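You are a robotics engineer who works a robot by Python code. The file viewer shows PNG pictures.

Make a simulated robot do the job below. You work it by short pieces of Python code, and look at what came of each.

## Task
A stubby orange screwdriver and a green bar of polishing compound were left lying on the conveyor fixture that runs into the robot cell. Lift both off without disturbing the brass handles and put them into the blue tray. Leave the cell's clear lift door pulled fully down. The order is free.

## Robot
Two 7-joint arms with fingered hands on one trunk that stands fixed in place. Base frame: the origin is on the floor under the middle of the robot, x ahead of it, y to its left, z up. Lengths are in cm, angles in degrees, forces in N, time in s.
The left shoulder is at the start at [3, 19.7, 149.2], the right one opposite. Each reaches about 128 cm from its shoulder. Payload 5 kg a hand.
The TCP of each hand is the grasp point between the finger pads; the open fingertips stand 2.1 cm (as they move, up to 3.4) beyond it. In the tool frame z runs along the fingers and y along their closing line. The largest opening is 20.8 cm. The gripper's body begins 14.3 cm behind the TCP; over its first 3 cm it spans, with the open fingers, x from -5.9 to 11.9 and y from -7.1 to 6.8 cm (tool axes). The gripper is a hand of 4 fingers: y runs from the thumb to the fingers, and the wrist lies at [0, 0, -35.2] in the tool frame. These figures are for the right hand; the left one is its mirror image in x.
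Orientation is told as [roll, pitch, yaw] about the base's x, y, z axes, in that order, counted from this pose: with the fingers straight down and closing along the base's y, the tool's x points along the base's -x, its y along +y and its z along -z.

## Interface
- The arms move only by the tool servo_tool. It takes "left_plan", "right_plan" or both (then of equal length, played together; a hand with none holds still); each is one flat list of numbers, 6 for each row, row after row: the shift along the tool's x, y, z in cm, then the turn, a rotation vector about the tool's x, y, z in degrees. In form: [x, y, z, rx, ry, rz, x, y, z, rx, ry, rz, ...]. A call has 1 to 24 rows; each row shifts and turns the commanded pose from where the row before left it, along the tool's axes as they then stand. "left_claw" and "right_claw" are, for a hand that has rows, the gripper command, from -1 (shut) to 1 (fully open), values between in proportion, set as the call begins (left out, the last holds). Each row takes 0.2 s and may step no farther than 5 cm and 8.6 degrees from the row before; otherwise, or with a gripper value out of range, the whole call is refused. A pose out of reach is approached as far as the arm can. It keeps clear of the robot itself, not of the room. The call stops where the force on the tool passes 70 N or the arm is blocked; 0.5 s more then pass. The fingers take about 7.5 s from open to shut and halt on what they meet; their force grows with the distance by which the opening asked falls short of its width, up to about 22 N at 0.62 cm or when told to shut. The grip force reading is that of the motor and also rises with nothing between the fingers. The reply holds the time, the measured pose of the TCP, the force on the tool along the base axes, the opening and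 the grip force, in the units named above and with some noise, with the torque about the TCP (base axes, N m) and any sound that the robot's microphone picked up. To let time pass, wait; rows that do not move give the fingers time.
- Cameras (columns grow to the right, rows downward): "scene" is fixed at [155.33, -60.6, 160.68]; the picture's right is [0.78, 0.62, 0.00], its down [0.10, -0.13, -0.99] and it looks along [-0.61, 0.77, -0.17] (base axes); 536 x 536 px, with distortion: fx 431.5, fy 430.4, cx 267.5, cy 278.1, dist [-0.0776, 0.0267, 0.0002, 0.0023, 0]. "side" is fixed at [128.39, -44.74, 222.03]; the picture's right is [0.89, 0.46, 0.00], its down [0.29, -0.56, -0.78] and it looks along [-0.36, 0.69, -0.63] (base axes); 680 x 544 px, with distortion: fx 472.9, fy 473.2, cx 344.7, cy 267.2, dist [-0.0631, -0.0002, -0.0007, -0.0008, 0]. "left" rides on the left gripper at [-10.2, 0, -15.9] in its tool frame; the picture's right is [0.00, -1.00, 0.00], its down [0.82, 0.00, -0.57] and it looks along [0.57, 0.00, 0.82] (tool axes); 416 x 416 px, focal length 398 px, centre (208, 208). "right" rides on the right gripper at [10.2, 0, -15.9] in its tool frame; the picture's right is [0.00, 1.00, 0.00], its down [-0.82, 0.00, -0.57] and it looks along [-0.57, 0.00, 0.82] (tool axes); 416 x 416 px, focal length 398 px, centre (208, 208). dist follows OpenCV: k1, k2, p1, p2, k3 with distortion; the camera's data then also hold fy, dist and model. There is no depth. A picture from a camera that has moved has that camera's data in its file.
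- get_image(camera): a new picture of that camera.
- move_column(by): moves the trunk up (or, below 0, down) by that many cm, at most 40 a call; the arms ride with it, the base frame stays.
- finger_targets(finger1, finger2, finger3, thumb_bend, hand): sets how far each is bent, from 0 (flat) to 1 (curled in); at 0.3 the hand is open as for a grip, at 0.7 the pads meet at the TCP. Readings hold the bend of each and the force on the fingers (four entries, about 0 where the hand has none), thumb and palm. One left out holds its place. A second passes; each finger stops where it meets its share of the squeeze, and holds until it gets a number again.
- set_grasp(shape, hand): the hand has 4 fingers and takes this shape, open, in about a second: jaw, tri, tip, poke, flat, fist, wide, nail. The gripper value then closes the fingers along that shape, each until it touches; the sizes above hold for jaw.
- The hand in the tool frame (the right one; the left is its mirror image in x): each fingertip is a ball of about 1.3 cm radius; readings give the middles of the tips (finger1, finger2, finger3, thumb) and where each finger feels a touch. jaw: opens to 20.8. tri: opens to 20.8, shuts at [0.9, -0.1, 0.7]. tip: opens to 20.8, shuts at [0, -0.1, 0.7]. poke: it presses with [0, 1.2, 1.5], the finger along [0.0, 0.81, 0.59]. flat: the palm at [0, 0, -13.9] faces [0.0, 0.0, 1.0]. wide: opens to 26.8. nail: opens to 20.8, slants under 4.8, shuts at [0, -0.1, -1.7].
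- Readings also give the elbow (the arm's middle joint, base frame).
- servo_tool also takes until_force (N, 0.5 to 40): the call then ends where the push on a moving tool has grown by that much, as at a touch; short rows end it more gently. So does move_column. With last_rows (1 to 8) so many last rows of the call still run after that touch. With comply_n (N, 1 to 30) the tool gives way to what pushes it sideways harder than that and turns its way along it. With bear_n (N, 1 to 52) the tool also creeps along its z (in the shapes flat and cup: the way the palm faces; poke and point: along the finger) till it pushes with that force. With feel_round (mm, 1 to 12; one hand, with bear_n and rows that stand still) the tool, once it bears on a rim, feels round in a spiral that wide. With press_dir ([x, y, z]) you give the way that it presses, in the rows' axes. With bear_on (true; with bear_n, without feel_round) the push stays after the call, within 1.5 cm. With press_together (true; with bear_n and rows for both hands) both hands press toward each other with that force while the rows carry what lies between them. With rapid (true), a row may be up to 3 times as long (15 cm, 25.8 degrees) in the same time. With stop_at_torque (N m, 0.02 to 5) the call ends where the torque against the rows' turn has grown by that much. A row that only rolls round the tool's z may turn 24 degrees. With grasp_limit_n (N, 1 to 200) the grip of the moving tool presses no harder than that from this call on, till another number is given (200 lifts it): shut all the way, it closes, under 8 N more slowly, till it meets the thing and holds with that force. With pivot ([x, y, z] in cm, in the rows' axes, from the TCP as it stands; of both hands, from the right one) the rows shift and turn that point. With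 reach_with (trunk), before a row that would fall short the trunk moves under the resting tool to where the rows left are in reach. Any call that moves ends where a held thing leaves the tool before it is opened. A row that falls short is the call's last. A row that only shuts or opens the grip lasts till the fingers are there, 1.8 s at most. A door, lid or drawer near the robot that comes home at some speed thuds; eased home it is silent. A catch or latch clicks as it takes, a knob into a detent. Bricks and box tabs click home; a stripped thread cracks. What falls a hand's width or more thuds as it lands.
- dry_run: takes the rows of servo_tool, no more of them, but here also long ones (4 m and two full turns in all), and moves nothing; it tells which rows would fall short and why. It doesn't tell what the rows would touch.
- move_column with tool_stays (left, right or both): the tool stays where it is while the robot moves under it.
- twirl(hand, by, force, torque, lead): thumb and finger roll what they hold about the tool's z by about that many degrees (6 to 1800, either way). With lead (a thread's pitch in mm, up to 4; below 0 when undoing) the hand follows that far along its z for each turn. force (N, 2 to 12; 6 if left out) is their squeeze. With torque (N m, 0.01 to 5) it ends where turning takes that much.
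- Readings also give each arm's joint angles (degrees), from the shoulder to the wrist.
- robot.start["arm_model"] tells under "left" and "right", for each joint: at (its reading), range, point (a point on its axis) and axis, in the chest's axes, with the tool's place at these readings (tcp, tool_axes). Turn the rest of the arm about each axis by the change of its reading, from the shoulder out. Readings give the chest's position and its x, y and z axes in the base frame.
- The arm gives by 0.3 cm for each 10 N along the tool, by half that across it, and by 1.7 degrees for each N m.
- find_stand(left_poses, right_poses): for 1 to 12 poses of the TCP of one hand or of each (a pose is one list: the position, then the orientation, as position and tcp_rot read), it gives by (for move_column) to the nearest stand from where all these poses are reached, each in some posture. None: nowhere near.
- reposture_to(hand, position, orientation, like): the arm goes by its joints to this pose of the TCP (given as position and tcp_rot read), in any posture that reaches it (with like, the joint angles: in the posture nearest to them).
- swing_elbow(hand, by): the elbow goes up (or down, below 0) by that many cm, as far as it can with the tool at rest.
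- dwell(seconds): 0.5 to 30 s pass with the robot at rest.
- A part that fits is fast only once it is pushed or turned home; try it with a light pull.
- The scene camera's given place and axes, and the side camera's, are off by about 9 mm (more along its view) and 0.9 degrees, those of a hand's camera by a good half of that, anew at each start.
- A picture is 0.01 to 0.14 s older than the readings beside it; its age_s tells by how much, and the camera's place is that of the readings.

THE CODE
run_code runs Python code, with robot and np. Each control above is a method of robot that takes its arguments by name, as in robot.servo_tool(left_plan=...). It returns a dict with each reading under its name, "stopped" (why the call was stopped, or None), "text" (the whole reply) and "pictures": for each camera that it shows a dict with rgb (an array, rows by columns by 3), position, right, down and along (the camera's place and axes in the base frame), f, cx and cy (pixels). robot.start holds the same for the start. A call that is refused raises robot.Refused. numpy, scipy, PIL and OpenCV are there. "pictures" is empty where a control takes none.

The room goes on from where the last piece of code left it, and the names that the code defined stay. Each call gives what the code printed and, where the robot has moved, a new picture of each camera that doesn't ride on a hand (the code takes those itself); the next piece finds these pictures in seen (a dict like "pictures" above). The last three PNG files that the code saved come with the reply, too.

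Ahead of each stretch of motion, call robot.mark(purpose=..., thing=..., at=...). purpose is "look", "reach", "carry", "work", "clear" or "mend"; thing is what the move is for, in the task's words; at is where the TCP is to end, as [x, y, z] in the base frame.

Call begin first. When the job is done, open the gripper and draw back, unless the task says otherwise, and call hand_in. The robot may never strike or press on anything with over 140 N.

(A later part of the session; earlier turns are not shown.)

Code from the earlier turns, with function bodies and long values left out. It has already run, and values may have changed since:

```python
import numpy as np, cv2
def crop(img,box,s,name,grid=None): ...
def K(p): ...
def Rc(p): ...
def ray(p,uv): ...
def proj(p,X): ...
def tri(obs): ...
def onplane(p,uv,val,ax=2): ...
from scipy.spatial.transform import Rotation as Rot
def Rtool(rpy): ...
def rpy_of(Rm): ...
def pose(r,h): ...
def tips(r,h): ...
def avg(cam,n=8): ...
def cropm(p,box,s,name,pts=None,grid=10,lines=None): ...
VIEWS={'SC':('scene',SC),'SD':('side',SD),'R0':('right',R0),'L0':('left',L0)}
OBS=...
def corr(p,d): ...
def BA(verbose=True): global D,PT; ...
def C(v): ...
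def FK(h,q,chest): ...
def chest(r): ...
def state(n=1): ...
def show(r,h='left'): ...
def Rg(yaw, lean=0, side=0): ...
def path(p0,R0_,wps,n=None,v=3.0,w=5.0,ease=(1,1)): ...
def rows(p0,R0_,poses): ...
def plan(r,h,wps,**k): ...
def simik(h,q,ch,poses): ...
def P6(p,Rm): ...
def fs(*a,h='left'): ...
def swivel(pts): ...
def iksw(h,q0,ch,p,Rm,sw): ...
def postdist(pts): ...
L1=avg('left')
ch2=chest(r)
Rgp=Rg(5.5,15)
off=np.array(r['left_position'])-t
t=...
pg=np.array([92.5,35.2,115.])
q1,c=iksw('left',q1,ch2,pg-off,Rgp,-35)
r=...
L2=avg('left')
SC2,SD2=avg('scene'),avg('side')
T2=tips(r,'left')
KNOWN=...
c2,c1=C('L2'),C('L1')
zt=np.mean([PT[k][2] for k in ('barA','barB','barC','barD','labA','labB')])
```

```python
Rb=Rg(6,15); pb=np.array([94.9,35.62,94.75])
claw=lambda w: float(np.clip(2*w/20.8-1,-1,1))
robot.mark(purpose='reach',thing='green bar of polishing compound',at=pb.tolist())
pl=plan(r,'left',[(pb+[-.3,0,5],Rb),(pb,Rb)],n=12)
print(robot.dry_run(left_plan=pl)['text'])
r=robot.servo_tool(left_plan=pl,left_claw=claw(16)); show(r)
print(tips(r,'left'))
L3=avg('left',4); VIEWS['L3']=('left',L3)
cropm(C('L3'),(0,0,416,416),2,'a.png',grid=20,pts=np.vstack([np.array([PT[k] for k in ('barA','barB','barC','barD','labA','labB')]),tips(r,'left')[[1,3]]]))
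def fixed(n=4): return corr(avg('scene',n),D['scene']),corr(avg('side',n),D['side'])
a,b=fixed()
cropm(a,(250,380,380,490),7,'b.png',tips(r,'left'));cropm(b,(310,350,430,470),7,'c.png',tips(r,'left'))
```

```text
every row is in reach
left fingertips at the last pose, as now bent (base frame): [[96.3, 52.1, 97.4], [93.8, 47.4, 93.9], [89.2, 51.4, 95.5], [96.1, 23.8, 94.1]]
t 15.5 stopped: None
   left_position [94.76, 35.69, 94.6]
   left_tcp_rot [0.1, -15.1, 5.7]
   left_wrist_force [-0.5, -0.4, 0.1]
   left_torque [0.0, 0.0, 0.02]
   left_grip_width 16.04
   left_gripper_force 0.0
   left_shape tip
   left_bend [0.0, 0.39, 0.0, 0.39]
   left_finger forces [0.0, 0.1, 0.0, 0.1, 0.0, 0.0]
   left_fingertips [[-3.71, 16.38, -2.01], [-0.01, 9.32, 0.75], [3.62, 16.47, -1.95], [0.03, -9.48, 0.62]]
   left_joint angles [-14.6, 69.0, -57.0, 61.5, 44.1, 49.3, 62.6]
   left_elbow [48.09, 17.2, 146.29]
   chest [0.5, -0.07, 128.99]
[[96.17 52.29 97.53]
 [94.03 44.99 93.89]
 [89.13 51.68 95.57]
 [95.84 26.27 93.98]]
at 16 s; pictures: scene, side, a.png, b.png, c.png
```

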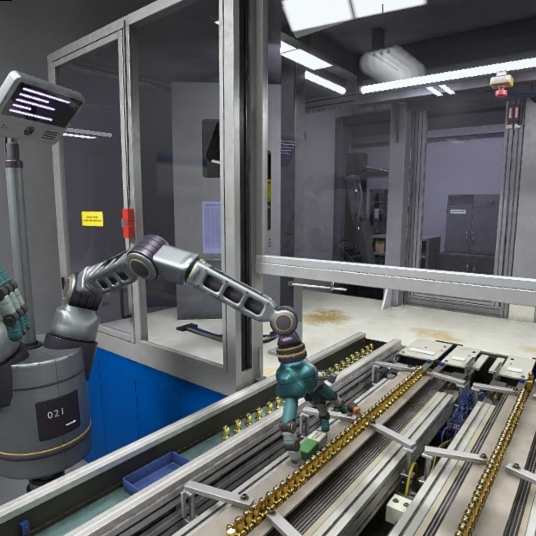

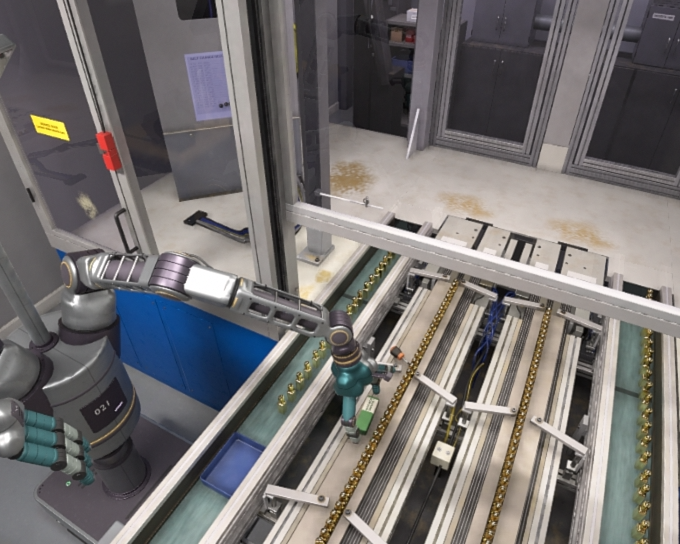

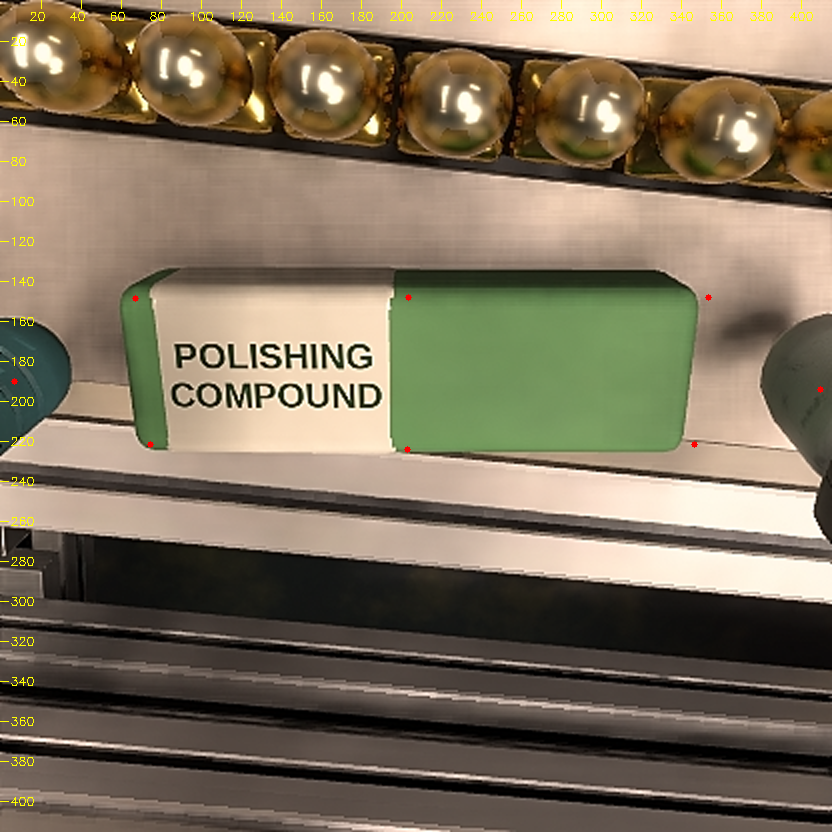

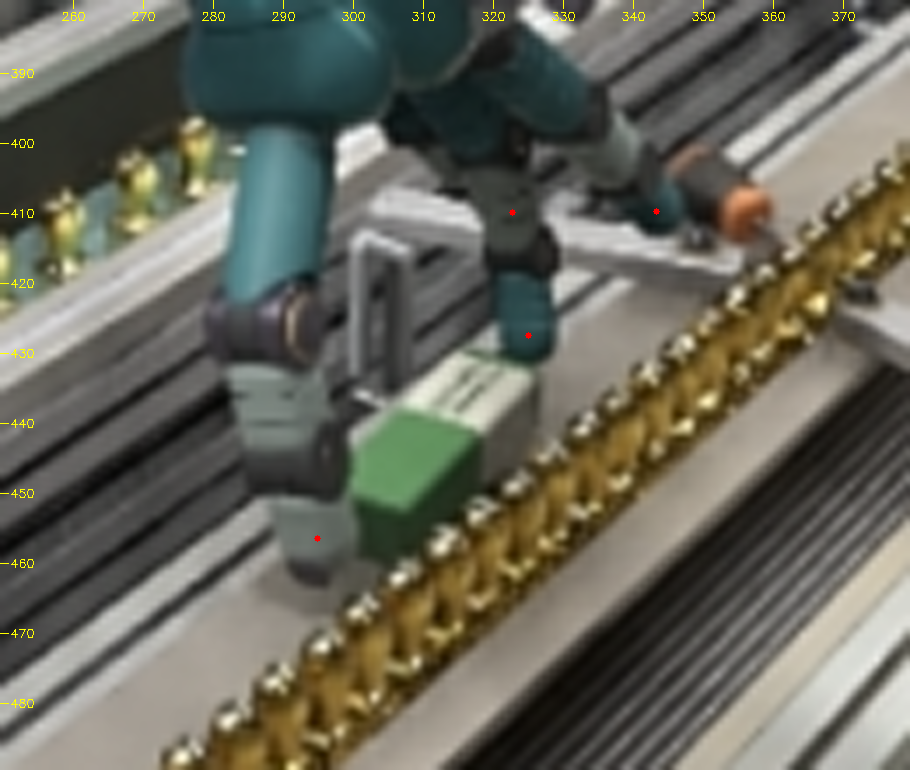

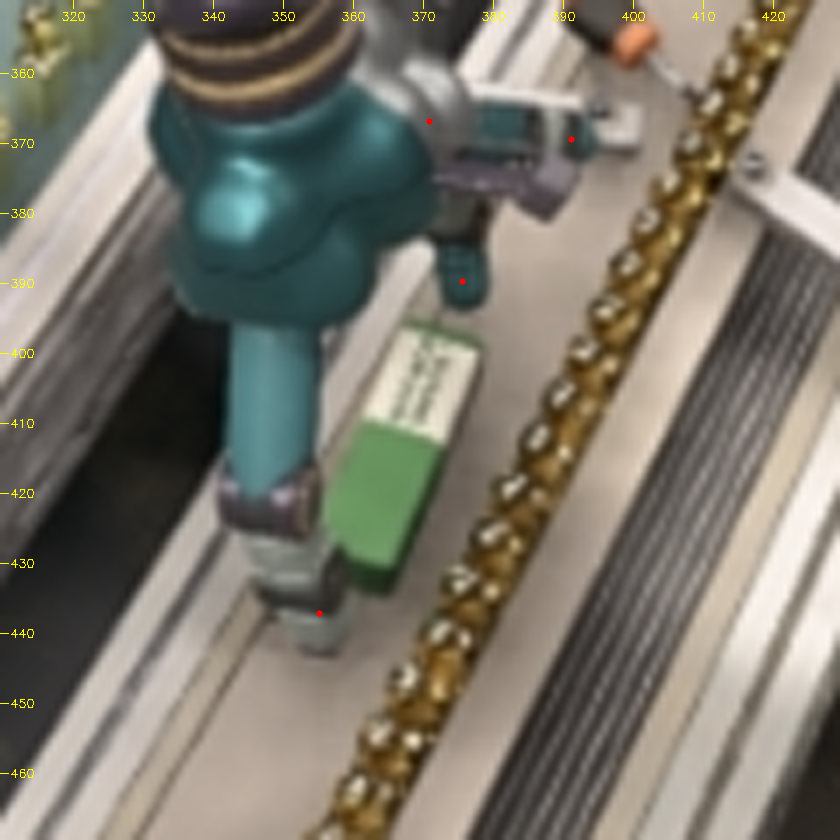

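```python
for k,uv in dict(labB=(195.5,148),labA=(196,222),barB=(344,149),barA=(338,221),barC=(64,149),barD=(71,221)).items(): OBS[k]['L3']=uv
T3=tips(r,'left')
KNOWN+=[('L3',T3[1],(6,186)),('L3',T3[3],(412,187))]
BA(False)
c3=C('L3')
for k in ('barA','barB','barC','barD','labA','labB','trayA','trayAf','b6','railB','stop'): print(k,PT[k],{v:tuple((proj(C(v),PT[k])[0]-uv).round(1).tolist()) for v,uv in OBS[k].items()})
print('centre',np.mean([PT[k] for k in ('barA','barB','barC','barD')],0))
print('bottom',onplane(c3,(196,134.5),PT['labB'][0]+.17,0))
cR,cS,cD=C('R0'),C('SC'),C('SD')
print('bar bottom',tri([(cD,(365,434.5)),(cS,(306,460.5)),(c3,(329,135))]),tri([(cD,(354.3,432)),(cS,(295.5,457)),(cR,(307.5,141))]))
print(proj(c3,T3[[1,3]]),T3[[1,3]].mean(0))
```

```text
cost 36.217102631635605 130
scene [-0.35  0.49 -0.2  -0.25 -0.29 -0.11]
side [ 0.59  0.65  0.26 -0.4  -0.13 -0.24]
right [ 0.05  0.09 -0.52  0.42 -0.31 -0.4 ]
left [ 0.46 -0.07  1.05 -0.22  0.73 -0.01]
barA [93.87 29.16 93.7 ] {'SD': (-0.1, -0.1), 'SC': (-0.2, -0.0), 'R0': (-0.3, -0.2), 'L2': (-1.0, -0.1), 'L3': (0.3, -0.0)}
barB [97.4  29.73 94.  ] {'SD': (0.3, 0.6), 'SC': (0.6, -0.1), 'R0': (0.4, -0.5), 'L2': (-0.7, 0.4), 'L3': (0.4, -0.1)}
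barC [96.17 42.13 94.28] {'SD': (0.0, -0.0), 'SC': (0.1, -0.2), 'R0': (-1.1, -0.2), 'L2': (0.3, 0.3), 'L3': (-0.3, -0.1)}
barD [92.56 42.02 93.82] {'SD': (0.1, -0.3), 'SC': (-0.0, 0.2), 'R0': (-0.1, -0.1), 'L2': (0.3, 0.1), 'L3': (-0.1, -0.1)}
labA [93.19 35.98 93.96] {'SD': (0.3, 0.0), 'SC': (-0.3, 0.5), 'R0': (-0.3, 0.1), 'L2': (-0.8, -0.4), 'L3': (0.2, 0.3)}
labB [96.82 36.31 94.35] {'SD': (0.3, -0.0), 'SC': (0.1, 0.0), 'R0': (-0.3, 0.1), 'L2': (-0.8, 0.0), 'L3': (0.3, 0.1)}
trayA [59.11 14.01 87.32] {'SD': (-0.3, -0.6), 'SC': (0.1, -0.2), 'L2': (0.1, -0.5), 'L1': (0.1, 0.3)}
trayAf [59.42 13.67 83.82] {'SD': (-0.5, 0.2), 'SC': (0.5, -0.0)}
b6 [95.37 57.9  93.59] {'SD': (-0.2, 0.0), 'SC': (0.2, -0.0)}
railB [ 50.19  65.01 135.37] {'SD': (-0.2, 0.1), 'SC': (0.3, -0.0)}
stop [ 51.09  65.95 104.92] {'SD': (0.0, -0.0), 'SC': (-0.0, 0.0)}
centre [95.   35.76 93.95]
bottom [96.99 36.42 91.78]
bar bottom (array([97.36, 29.73, 91.53]), [array([0. , 0.5]), array([ 0.9, -0.1]), array([-0. ,  5.1])]) (array([93.88, 29.27, 91.4 ]), [array([-0.1, -0.2]), array([-0. ,  0.2]), array([0. , 0.2])])
[[  6.43 186.18]
 [411.02 189.79]] [94.94 35.63 93.94]
at 16 s; pictures: none, as the robot has not moved
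```

```python
p,Rm=pose(r,'left')
pl=plan(r,'left',[(p+[.05,.15,-.8],Rm)],n=2)+[0]*6*6
r=robot.servo_tool(left_plan=pl,left_claw=-1,grasp_limit_n=14); show(r)
print(tips(r,'left'))
L4=avg('left',3)
cropm(corr(L4,D['left']),(0,0,416,416),2,'a.png',grid=20,pts=tips(r,'left')[[1,3]])
```

```text
t 17.6 stopped: None
   left_position [94.87, 35.87, 93.86]
   left_tcp_rot [0.2, -15.1, 5.7]
   left_wrist_force [-0.6, 0.7, 0.0]
   left_mean force [0.06, 0.24, -0.06]
   left_torque [-0.01, 0.01, -0.01]
   left_grip_width 12.76
   left_gripper_force 14.2
   left_shape tip
   left_bend [0.0, 0.46, 0.0, 0.45]
   left_finger forces [0.0, 1.8, 0.0, 0.0, 0.9, 0.0]
   left_fingertips [[-3.77, 16.28, -1.94], [0.02, 7.62, 0.79], [3.68, 16.32, -1.91], [0.01, -8.0, 0.47]]
   left_touch [None, [0.02, 6.54, 0.77], None, [0.03, -6.49, 0.55]]
   left_joint angles [-14.2, 69.5, -56.7, 61.3, 44.2, 48.9, 62.6]
   left_elbow [48.1, 17.34, 145.4]
   chest [0.5, -0.08, 128.99]
[[96.36 52.37 96.77]
 [94.29 43.47 93.12]
 [89.2  51.7  94.8 ]
 [95.78 27.92 93.38]]
at 18 s; pictures: scene, side, a.png
```

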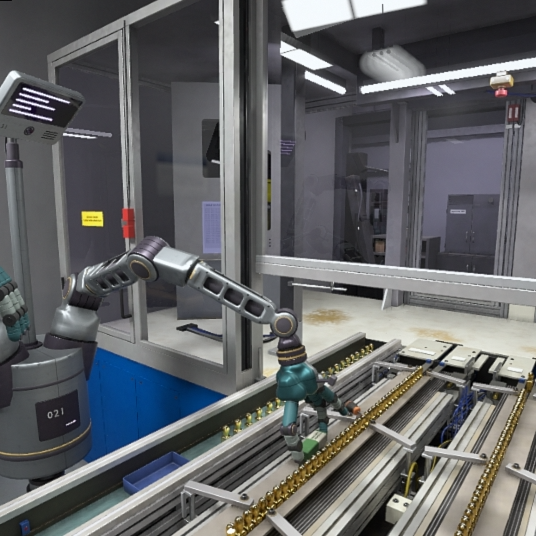

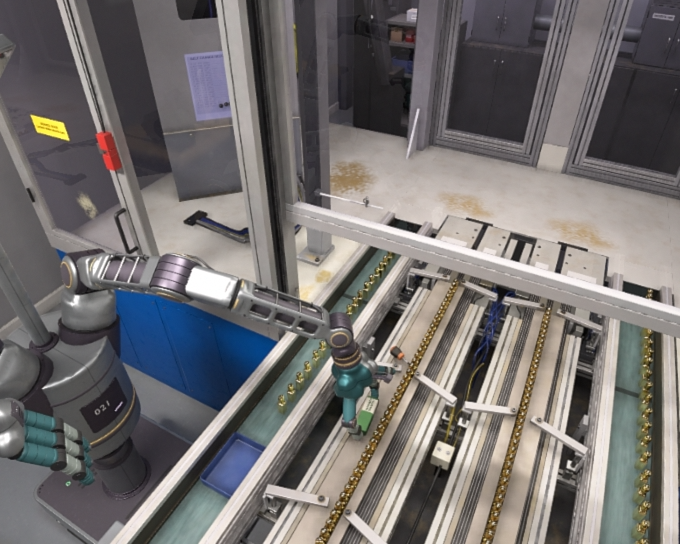

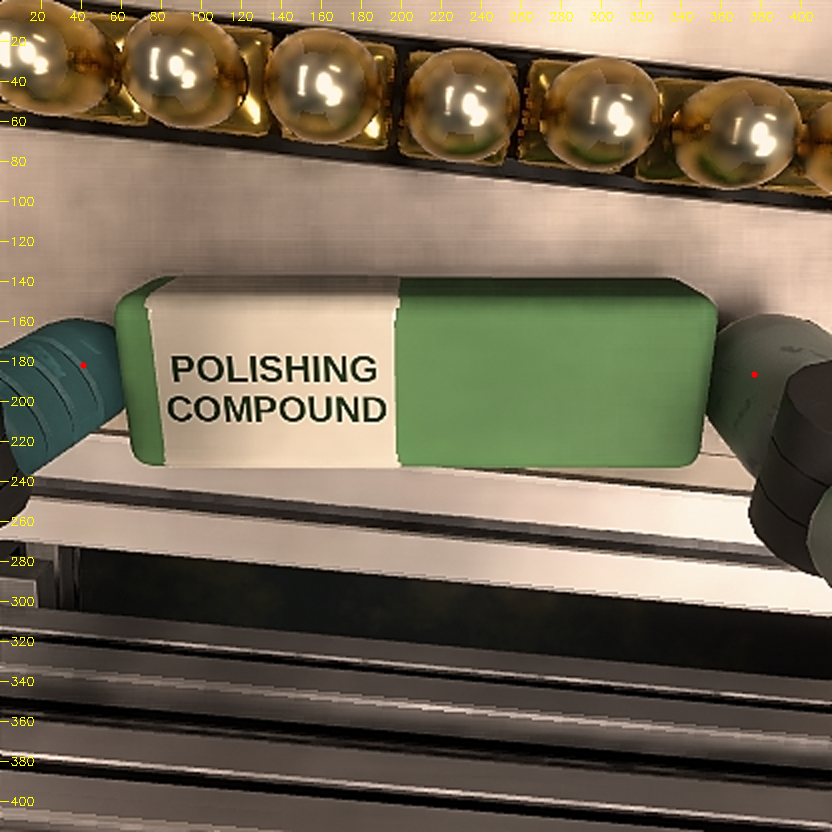

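```python
r=robot.dwell(seconds=0.5); show(r); rg=r
```

```text
t 18.1 stopped: None
   left_position [94.86, 35.91, 93.87]
   left_tcp_rot [0.0, -15.0, 5.7]
   left_wrist_force [-0.7, 1.3, -0.8]
   left_mean force [0.27, 0.3, -0.01]
   left_torque [-0.08, -0.05, -0.05]
   left_grip_width 12.38
   left_gripper_force 14.5
   left_shape tip
   left_bend [0.11, 0.46, 0.11, 0.46]
   left_finger forces [0.0, 12.9, 0.0, 0.0, 11.9, 0.0]
   left_fingertips [[-3.71, 14.69, -0.72], [0.0, 7.49, 0.79], [3.68, 14.63, -0.7], [0.0, -7.84, 0.62]]
   left_touch [None, [-0.05, 6.37, 0.83], None, [0.08, -6.63, 0.55]]
   left_joint angles [-14.1, 69.5, -56.6, 61.3, 44.2, 48.9, 62.5]
   left_elbow [48.1, 17.75, 145.69]
   chest [0.5, -0.07, 128.99]
at 18 s; pictures: scene, side
```

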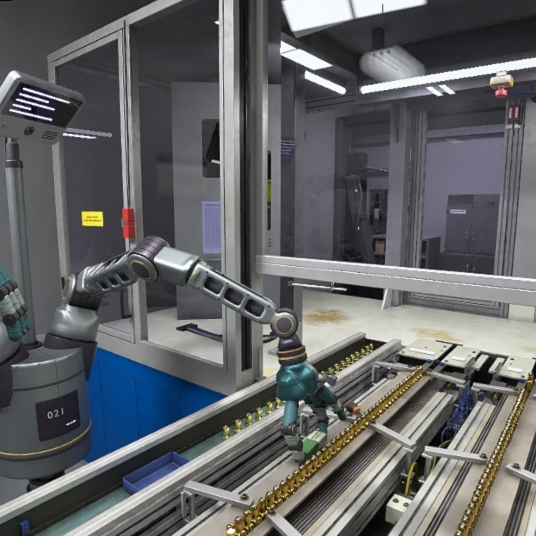

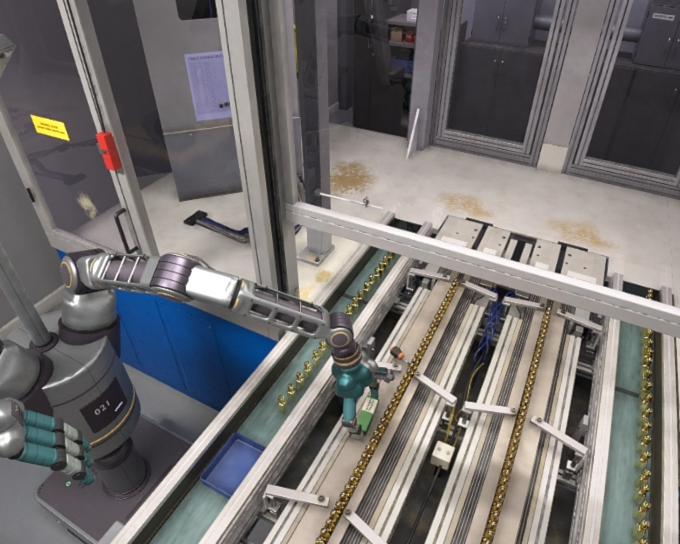

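```python
L4=avg('left',1)
cropm(corr(L4,D['left']),(0,0,416,416),2,'a.png',grid=20)
a,b=corr(seen['scene'],D['scene']),corr(seen['side'],D['side'])
a,b=fixed(1)
cropm(a,(250,380,380,490),7,'b.png',tips(r,'left'));cropm(b,(310,350,430,470),7,'c.png',tips(r,'left'))
```

```text
at 18 s; pictures: a.png, b.png, c.png
```

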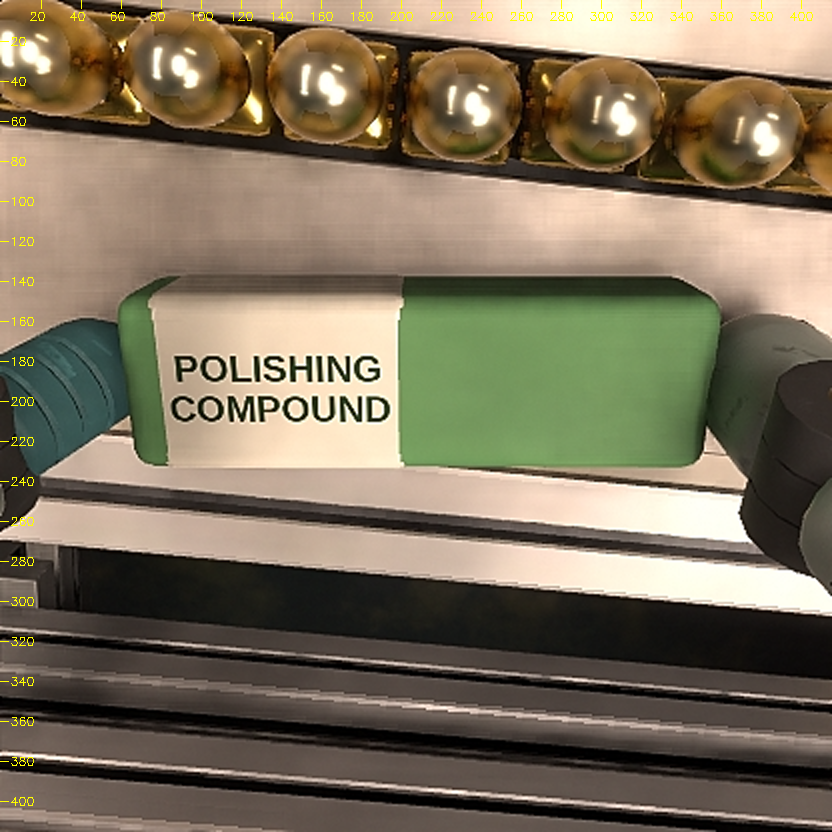

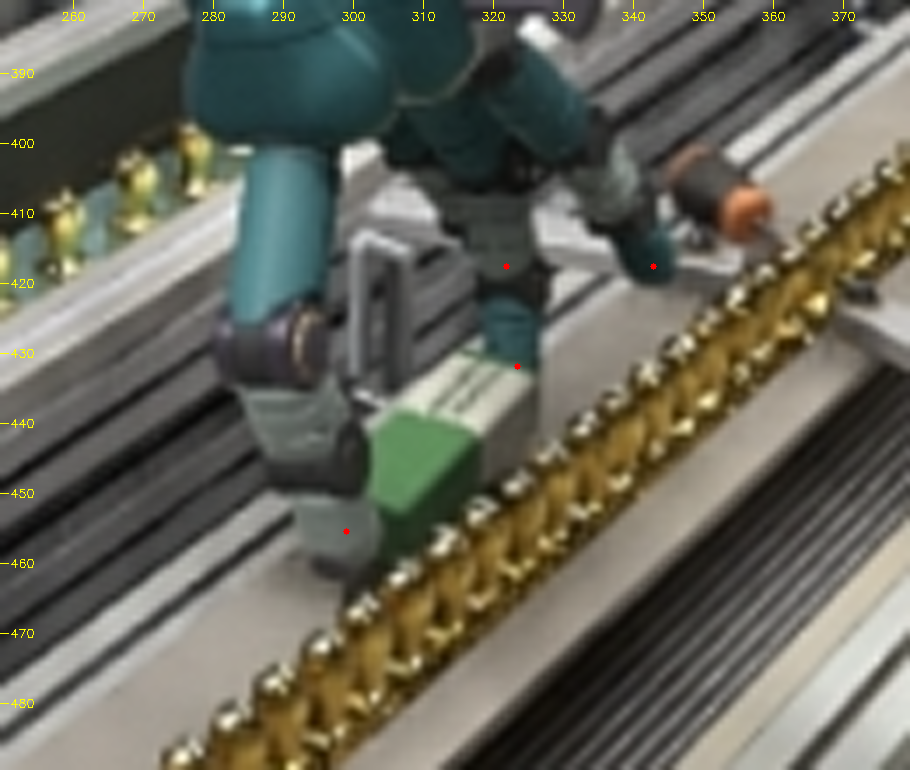

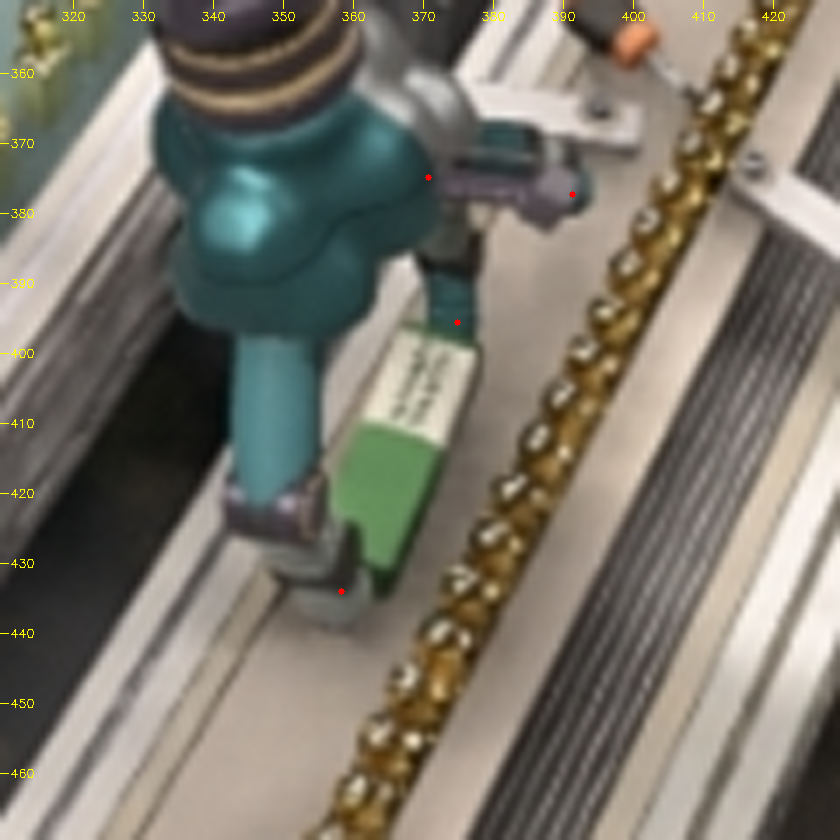

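```python
from scipy.optimize import brentq, minimize, differential_evolution
Ls=np.array([8.55,5.7,3.4])
def chain(tip):
    x,y,z=tip; sg=1 if y>0 else -1; y=abs(y); m=np.array([4,-14.64]); d=np.array([y,z])-m
    f=lambda ph:(Ls*np.exp(-1j*ph*np.arange(3))).sum()
    dist=min(np.hypot(*d),17.649); ph=brentq(lambda ph:abs(f(ph))-dist,0,1.5)
    a1=np.arctan2(d[0],d[1])-np.angle(f(ph)); pts=[m]
    for i in range(3): pts.append(pts[-1]+Ls[i]*np.array([np.sin(a1-i*ph),np.cos(a1-i*ph)]))
    return np.array([[x,sg*p[0],p[1]] for p in pts])
def handsph(tp):
    S=[]
    for i,t in enumerate(tp):
        c=chain(t); rad=[2.1,2.0,1.75,1.45] if i==3 else [1.8,1.7,1.5,1.3]
        for j in range(3):
            for a in np.linspace(0,1,5): S.append(np.r_[c[j]*(1-a)+c[j+1]*a,rad[j]*(1-a)+rad[j+1]*a])
    return np.array(S)
def boxd(P,lo,hi):
    lo,hi=np.array(lo),np.array(hi); q=np.abs(P-(lo+hi)/2)-(hi-lo)/2
    return np.linalg.norm(np.maximum(q,0),axis=1)+np.minimum(q.max(1),0)
ENV=[((50,-50,60),(80,60,83.9)),((58.95,-3.65,80),(59.3,14.3,87.4)),((71.6,-3.65,80),(71.95,14.3,87.4)),((59,-3.65,80),(72,-3.3,87.4)),((59,13.95,80),(72,14.3,87.4)),((52.8,-50,60),(57.0,60,92.3)),((73.2,-50,60),(77.2,60,92.3)),((65.3,28.7,80),(67.8,60,91.5))]
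def clear(S,p,Rm,env):
    P=p+S[:,:3]@Rm.T; return min((boxd(P,*b)-S[:,3]).min() for b in env)
Ssd=handsph([[-3.7,14.7,-.7],[0,3.3,.8],[3.7,14.7,-.7],[0,-3.5,.6]])
axs=Rg(0,22).T@np.array([1.,0,0])
Ssd=np.vstack([Ssd]+[np.r_[np.array([0,0,.8])+axs*t,1.6 if t<2 else .35] for t in (-1.4,0,1.4,3,4,5,6,6.6)])
for name,bar in (('far',((66.7,0.3,80),(70.7,13.3,86.8))),('near',((60.8,0.3,80),(64.8,13.3,86.8)))):
    env=ENV+[bar]
    def cost(x):
        Rm=Rg(x[3],x[4],x[5]); c=clear(Ssd,x[:3],Rm,env)
        P=x[:3]+Ssd[-8:,:3]@Rm.T; P[:,2]=85.5; c2=min((boxd(P,*b)-Ssd[-8:,3]).min() for b in env[1:])
        return x[2]+20*max(0,.25-c)+20*max(0,.25-c2)
    for sd in (0,1):
        o=differential_evolution(cost,[(60,71),(-2,13),(86,92),(-75,75),(0,25),(-10,25)],seed=sd,maxiter=60,popsize=12,polish=False)
        print(name,o.x,'drop',round(o.fun-.8-85.5,2))
Sb=handsph([[-3.7,14.7,-.7],[0,8.1,.8],[3.7,14.7,-.7],[0,-8.4,.6]])
pg_,Rg_=pose(rg,'left'); Rbar=Rot.from_euler('z',5.9,degrees=True).as_matrix()
BARC=np.array([Rg_.T@(np.array([95,35.72,92.75])+Rbar@np.array([i*1.8,j*6.3,k*1.2])-pg_) for i in(-1,1) for j in(-1,1) for k in(-1,1)])
def costb(x):
    Rm=Rg(x[3],15,x[4]); c=clear(Sb,x[:3],Rm,ENV); P=x[:3]+BARC@Rm.T; low=P[:,2].min()-.2-83.9; P=P.copy(); P[:,2]=85.5
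    c2=min((boxd(P,*b)-.2).min() for b in ENV[1:])
    return x[2]+20*max(0,.25-c)+20*max(0,.35-c2)+20*max(0,-low)+wx*x[0]
for wx in (-.3,.3):
    o=differential_evolution(costb,[(60,71),(2,10),(86,92),(-10,10),(-15,15)],seed=0,maxiter=60,popsize=12,polish=False); print(o.x)
```

```text
far [63.42 -1.32 89.2  -0.73  1.21 -1.17] drop 2.9
far [63.09  3.43 89.9  54.85  4.52 17.53] drop 3.6
near [ 67.17   9.27  90.29 -61.97   7.96  19.61] drop 3.99
near [ 67.24   5.15  90.31 -62.22  10.08  18.84] drop 4.01
[68.26  8.93 86.46  0.91  0.24]
[64.76  9.06 86.47 -0.57 -0.48]
at 18 s; pictures: none, as the robot has not moved
```

```python
def inside(P,rad): return min((P[:,0]-59.3-rad).min(),(71.6-P[:,0]-rad).min(),(P[:,1]+3.3-rad).min(),(13.95-P[:,1]-rad).min())
def solve(cons,x0s,bounds,obj):
    best=None
    for x0 in x0s:
        o=minimize(obj,x0,method='SLSQP',bounds=bounds,constraints={'type':'ineq','fun':cons},options=dict(maxiter=150))
        if cons(o.x).min()>-.02 and (best is None or o.fun<best.fun): best=o
    return best.x if best is not None else None
def clearv(S,p,Rm,env):
    P=p+S[:,:3]@Rm.T; d=np.array([boxd(P,*b)-S[:,3] for b in env]); return d.min(0)
def consb(x):
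    Rm=Rg(x[3],15,x[4]); P=x[:3]+BARC@Rm.T
    return np.r_[clearv(Sb,x[:3],Rm,ENV)-.25,P[:,2]-.2-83.9,inside(P,.2)-.45]
for x0 in ([68,6.8,88.5,0,11],[68,4,88.5,0,-8]):
    print('bar',solve(consb,[x0],[(60,71),(2,10),(86,92),(-5,5),(-15,15)],lambda x:x[2]-.3*x[0]))
for name,bar in (('far+',((66.5,0.3,80),(70.5,13.3,86.8))),('far-',((66.3,-2.7,80),(70.3,10.3,86.8)))):
    env=ENV+[bar]
    def cons(x):
        Rm=Rg(x[3],x[4],x[5]); P=x[:3]+Ssd[-8:,:3]@Rm.T; P[:,2]=85.5
        return np.r_[clearv(Ssd,x[:3],Rm,env)-.25,boxd(P,*bar)-Ssd[-8:,3]-.25,inside(P,Ssd[-8:,3])-.25]
    for x0 in ([62.6,1.8,90,-22,8,0],[63.2,10,90,10,10,25],[63,5,91,-60,10,20],[63,5,91,60,10,20]):
        print(name,solve(cons,[x0],[(60,71),(-2,13),(86,92),(-75,75),(0,25),(-10,30)],lambda x:x[2]))
```

```text
bar [68.78  6.98 88.88  2.04  4.3 ]
bar [68.78  4.08 88.88  2.   -4.5 ]
far+ [ 62.33   1.84  88.48 -24.32   7.99  -2.89]
far+ None
far+ None
far+ [63.07  5.   89.84 54.28  0.   16.27]
far- None
far- [62.43  9.31 87.51 15.68  0.07 22.81]
far- None
far- [62.21  6.85 89.13 37.94  5.33 14.62]
at 18 s; pictures: none, as the robot has not moved
```

```python
def consb(x):
    Rm=Rg(x[3],x[5],x[4]); P=x[:3]+BARC@Rm.T
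    return np.r_[clearv(Sb,x[:3],Rm,ENV)-.1,P[:,2]-.2-83.9,inside(P,.2)-.4]
for yw in (-35,-25,-15,0,5,15,25,30,35):
    print(yw,solve(consb,[[66,6.5,90,yw,8,15],[66,5.3,91,yw,14,15]],[(60,71),(2,10),(86,92),(yw-.1,yw+.1),(-15,25),(10,20)],lambda x:x[2]-.1*x[0]))
for sd in (0,3,6,9,12,15):
    print('side',sd,solve(consb,[[68,6.5,90,2,sd,15]],[(60,71),(2,10),(86,92),(1,3),(sd-.1,sd+.1),(14.9,15.1)],lambda x:x[2]-.1*x[0]))
```

```text
-35 [ 65.91   6.5   89.52 -34.9   11.27  10.  ]
-25 [ 66.38   6.86  88.72 -25.1   12.17  20.  ]
-15 [ 64.97   6.86  88.64 -14.9    6.12  20.  ]
0 [68.59  7.09 88.56  0.1   4.57 20.  ]
5 [68.51  6.94 88.68  4.9   4.75 14.93]
15 [67.46  6.78 88.73 14.9   5.52 14.46]
25 [66.37  6.71 89.77 25.1  15.32 10.  ]
30 [65.49  6.83 89.51 30.1  16.4  10.  ]
35 [64.91  6.86 89.64 34.9  18.08 18.76]
side 0 [68.67  7.21 89.12  1.    0.1  15.1 ]
side 3 [68.85  7.08 88.8   1.73  3.1  15.1 ]
side 6 [68.86  6.98 88.84  1.78  5.9  14.98]
side 9 [68.95  6.93 89.35  1.    8.9  14.9 ]
side 12 [68.95  6.87 89.85  1.   11.9  15.02]
side 15 [68.95  6.82 90.31  1.   14.9  15.09]
at 18 s; pictures: none, as the robot has not moved
```

```python
Rt_=Rg(2,15,4.3); pt=np.array([68.7,7.0,88.8])
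robot.mark(purpose='carry',thing='green bar of polishing compound',at=pt.tolist())
p,Rm=pose(r,'left')
pl=plan(r,'left',[(p+[-.4,0,4],Rm),(p+[-4,-4,9],Rm),(pt+[3,4,13.5],Rt_),(pt+[0,0,7],Rt_)],n=24)
print(robot.dry_run(left_plan=pl)['text'])
r=robot.servo_tool(left_plan=pl); show(r)
print(tips(r,'left'),swivel(FK('left',r['left_joint angles'],chest(r))[2]))
L5=avg('left',4); VIEWS['L5']=('left',L5); r5=r
TR=np.array([[59.1,-3.5,87.3],[71.8,-3.5,87.3],[71.8,14.15,87.3],[59.1,14.15,87.3]]); TL=[(TR[i],TR[(i+1)%4]) for i in range(4)]
cropm(C('L5'),(0,0,416,416),2.5,'a.png',grid=20,lines=TL)
a,b=fixed()
cropm(a,(100,380,250,520),6,'b.png',tips(r,'left'));cropm(b,(190,390,320,520),7,'c.png',tips(r,'left'))
```

```text
every row is in reach
left fingertips at the last pose, as now bent (base frame): [[71.6, 21.6, 98.4], [68.7, 14.4, 95.5], [64.4, 21.5, 96.5], [69.1, -0.8, 94.5]]
t 23.3 stopped: None
   left_position [68.75, 6.92, 95.71]
   left_tcp_rot [4.7, -15.0, 1.0]
   left_wrist_force [-0.8, 0.5, -3.1]
   left_torque [0.01, -0.01, 0.0]
   left_grip_width 14.11
   left_gripper_force 14.4
   left_shape tip
   left_bend [0.25, 0.46, 0.25, 0.41]
   left_finger forces [0.0, 12.5, 0.0, 0.0, 12.5, 0.0]
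   left_fingertips [[-3.7, 12.48, 0.61], [0.0, 7.49, 0.79], [3.7, 12.53, 0.6], [0.0, -7.84, 0.62]]
   left_touch [None, [0.01, 6.45, 0.73], None, [0.03, -6.55, 0.63]]
   left_joint angles [-57.3, 60.2, -57.1, 112.4, 47.5, 25.2, 67.6]
   left_elbow [29.25, -4.68, 161.54]
   chest [0.51, -0.15, 129.0]
[[72.   19.47 97.07]
 [68.66 14.45 95.54]
 [64.85 19.39 95.17]
 [69.21 -0.84 94.49]] -27.73945891844552
at 23 s; pictures: scene, side, a.png, b.png, c.png
```

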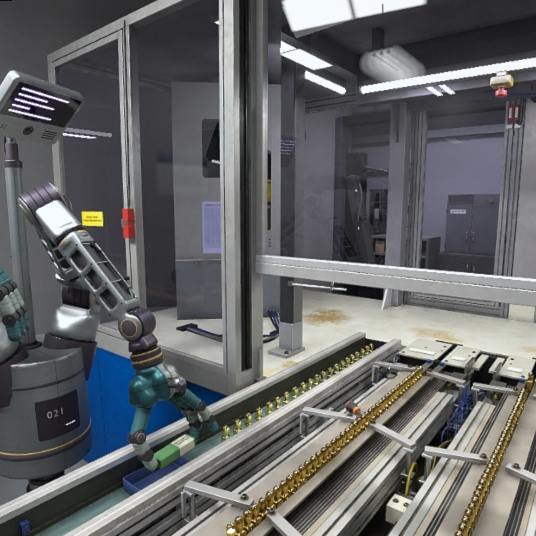

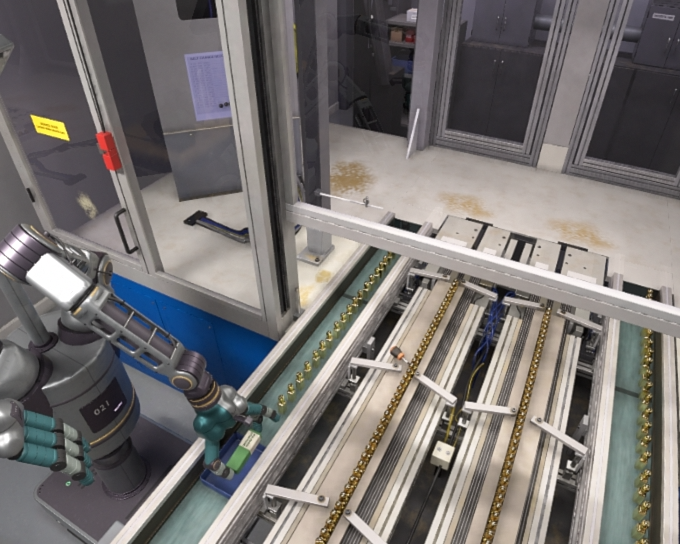

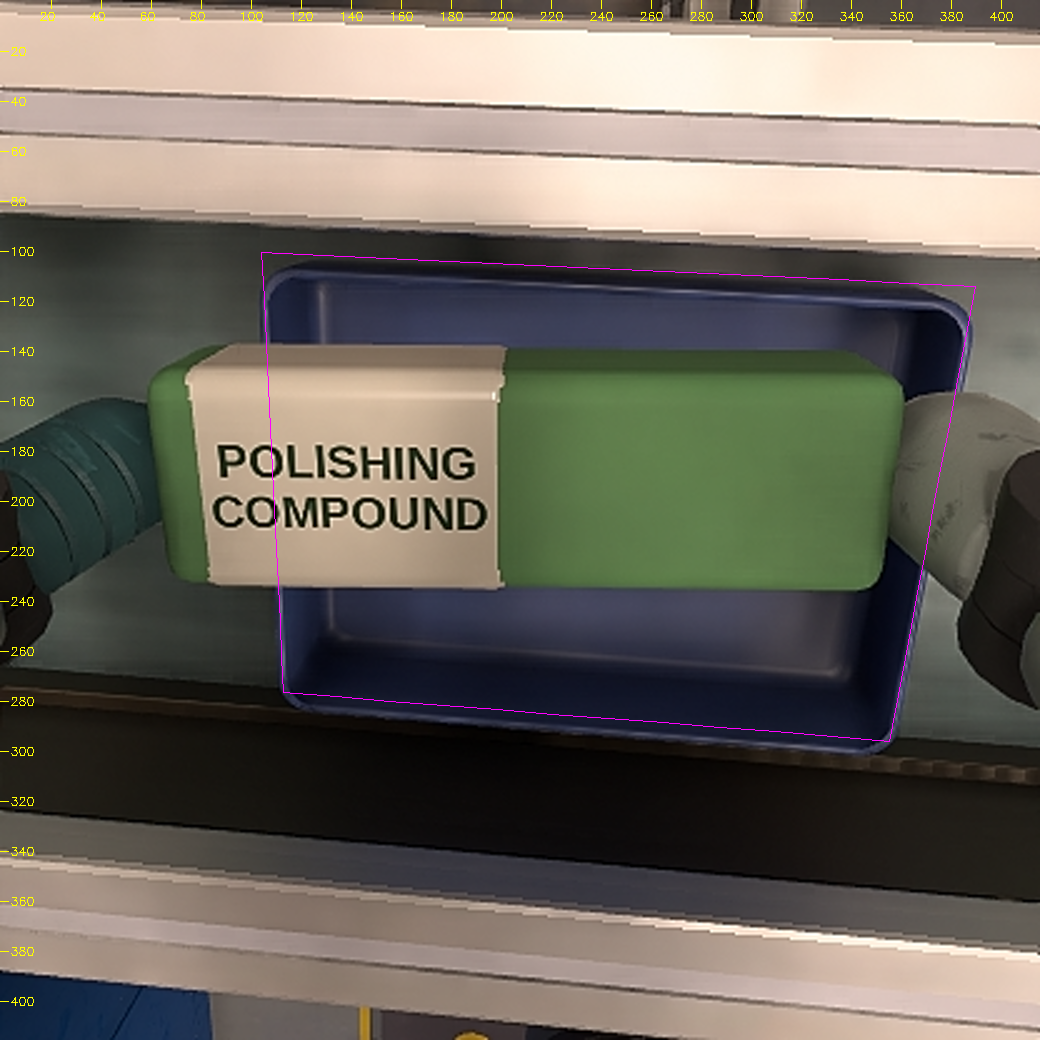

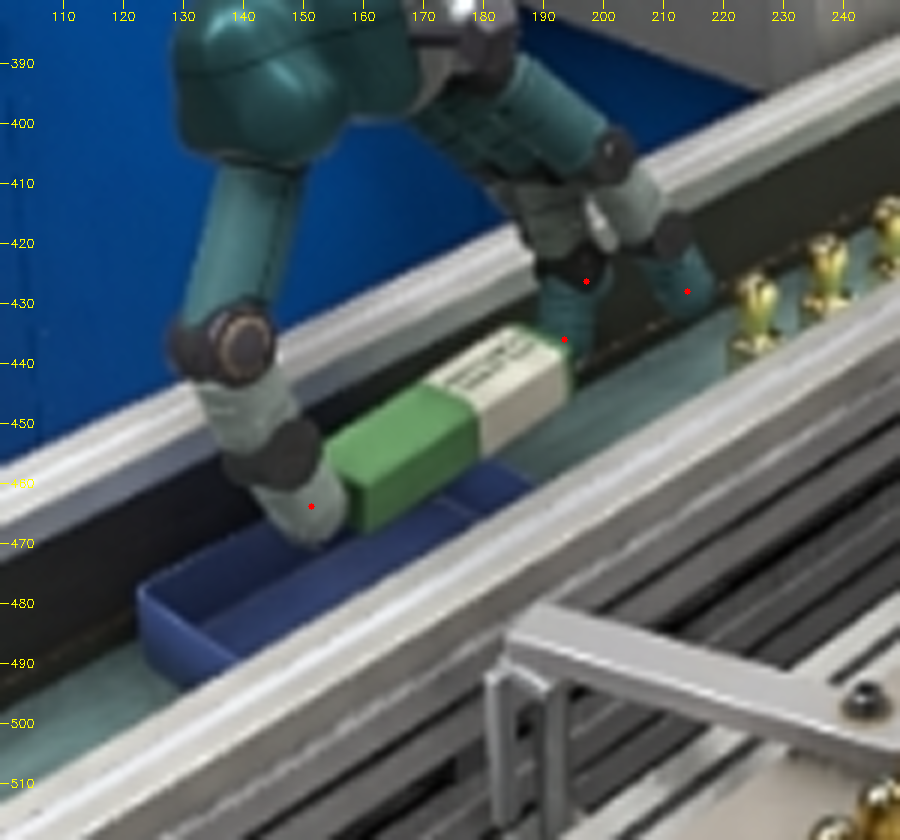

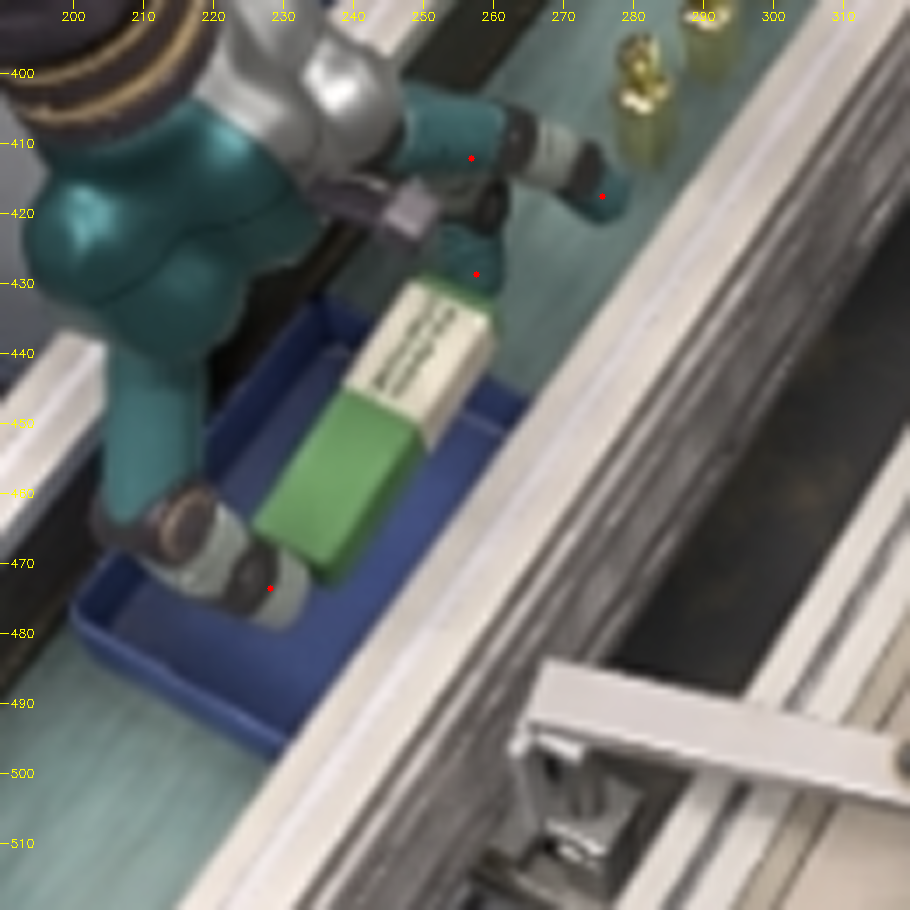

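```python
c5=C('L5')
for uv in [(106,125),(112,260),(387,130),(360,285),(140,108),(350,118),(140,285),(330,298.5)]: print('rim',onplane(c5,uv,87.3))
for uv in [(128,120),(131,250),(361,135),(340,265),(200,261)]: print('floor',onplane(c5,uv,83.9))
for uv in [(20,85.5),(380,100.5),(20,3),(380,15),(20,343),(380,380)]: print('rail',onplane(c5,uv,92.3))
print(tri([(c5,(115.5,281)),(cS,(172,451)),(cD,(235.5,432.5))]),tri([(c5,(353,298)),(cS,(123,478)),(cD,(200,477))]))
T5=tips(r,'left')
for X,ua,ub in [(T5[0],(213.5,428),(275.5,417.7)),(T5[3],(151,464.5),(228.3,474))]: print(X,tri([(a,ua),(b,ub)]))
p,Rm=pose(r,'left')
for n,ua,ub in [('tPIP',(140,437),(216.5,465)),('tDIP',(147,455),(226,472.5))]: print(n,Rm.T@(tri([(a,ua),(b,ub)])[0]-p))
print(chain([0,-7.84,.62]))
```

```text
rim [70.24 14.1  87.3 ]
rim [60.46 14.14 87.3 ]
rim [70.83 -3.53 87.3 ]
rim [59.99 -3.69 87.3 ]
rim [71.42 11.83 87.3 ]
rim [71.44 -1.22 87.3 ]
rim [58.55 12.1  87.3 ]
rim [58.71 -1.8  87.3 ]
floor [70.16 13.61 83.9 ]
floor [59.67 13.69 83.9 ]
floor [69.94 -3.02 83.9 ]
floor [59.73 -3.09 83.9 ]
floor [59.14  7.99 83.9 ]
rail [72.8 16.8 92.3]
rail [72.87 -1.2  92.3 ]
rail [76.62 16.32 92.3 ]
rail [76.57 -0.54 92.3 ]
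rail [56.53 18.88 92.3 ]
rail [56.29 -4.19 92.3 ]
(array([59.06, 13.93, 87.32]), [array([ 0.1, -3.9]), array([-0.2, -0.1]), array([-0.5, -0.4])]) (array([59.04, -3.28, 87.24]), [array([-1.3, -2.2]), array([-0.1, -0.5]), array([-0.4,  0.3])])
[72.   19.47 97.07] (array([72.06, 19.3 , 97.19]), [array([ 0.2, -0. ]), array([-0.2,  0.1])])
[69.21 -0.84 94.49] (array([69.24, -0.92, 94.35]), [array([ 0.2, -0. ]), array([-0.2,  0.1])])
tPIP [-2.13 -9.78 -8.15]
tDIP [-1.79 -9.06 -2.81]
[[  0.    -4.   -14.64]
 [  0.    -9.33  -7.95]
 [  0.    -9.65  -2.26]
 [  0.    -7.84   0.62]]
at 23 s; pictures: none, as the robot has not moved
```

```python
Rt_=Rg(4.5,15,8); pt=np.array([67.95,6.8,88.5])
robot.mark(purpose='carry',thing='green bar of polishing compound',at=pt.tolist())
pl=plan(r,'left',[(pt+[0.1,0,4.5],Rt_),(pt,Rt_)],n=12,v=1,w=1.5)
r=robot.servo_tool(left_plan=pl,until_force=4); show(r)
print(tips(r,'left'))
L6=corr(avg('left',3),D['left'])
cropm(L6,(0,0,416,416),2,'a.png',grid=20)
a,b=fixed()
cropm(a,(100,400,250,520),6,'b.png');cropm(b,(190,410,320,520),7,'c.png')
```

```text
t 27.0 stopped: None
   left_position [67.88, 6.63, 88.51]
   left_tcp_rot [8.2, -14.9, 2.1]
   left_wrist_force [0.5, 0.0, -3.3]
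   left_torque [-0.01, -0.04, 0.03]
   left_grip_width 14.11
   left_gripper_force 13.9
   left_shape tip
   left_bend [0.25, 0.46, 0.25, 0.41]
   left_finger forces [0.0, 12.5, 0.0, 0.0, 12.9, 0.0]
   left_fingertips [[-3.7, 12.48, 0.61], [0.0, 7.49, 0.79], [3.7, 12.53, 0.6], [0.0, -7.84, 0.62]]
   left_touch [None, [0.04, 6.39, 0.82], None, [0.03, -6.59, 0.62]]
   left_joint angles [-55.3, 67.5, -52.8, 111.5, 50.2, 19.9, 70.5]
   left_elbow [31.69, -7.69, 156.36]
   chest [0.5, -0.17, 129.0]
[[70.7  19.18 90.6 ]
 [67.53 14.15 88.79]
 [63.54 18.97 88.71]
 [68.61 -1.02 86.84]]
at 27 s; pictures: scene, side, a.png, b.png, c.png
```

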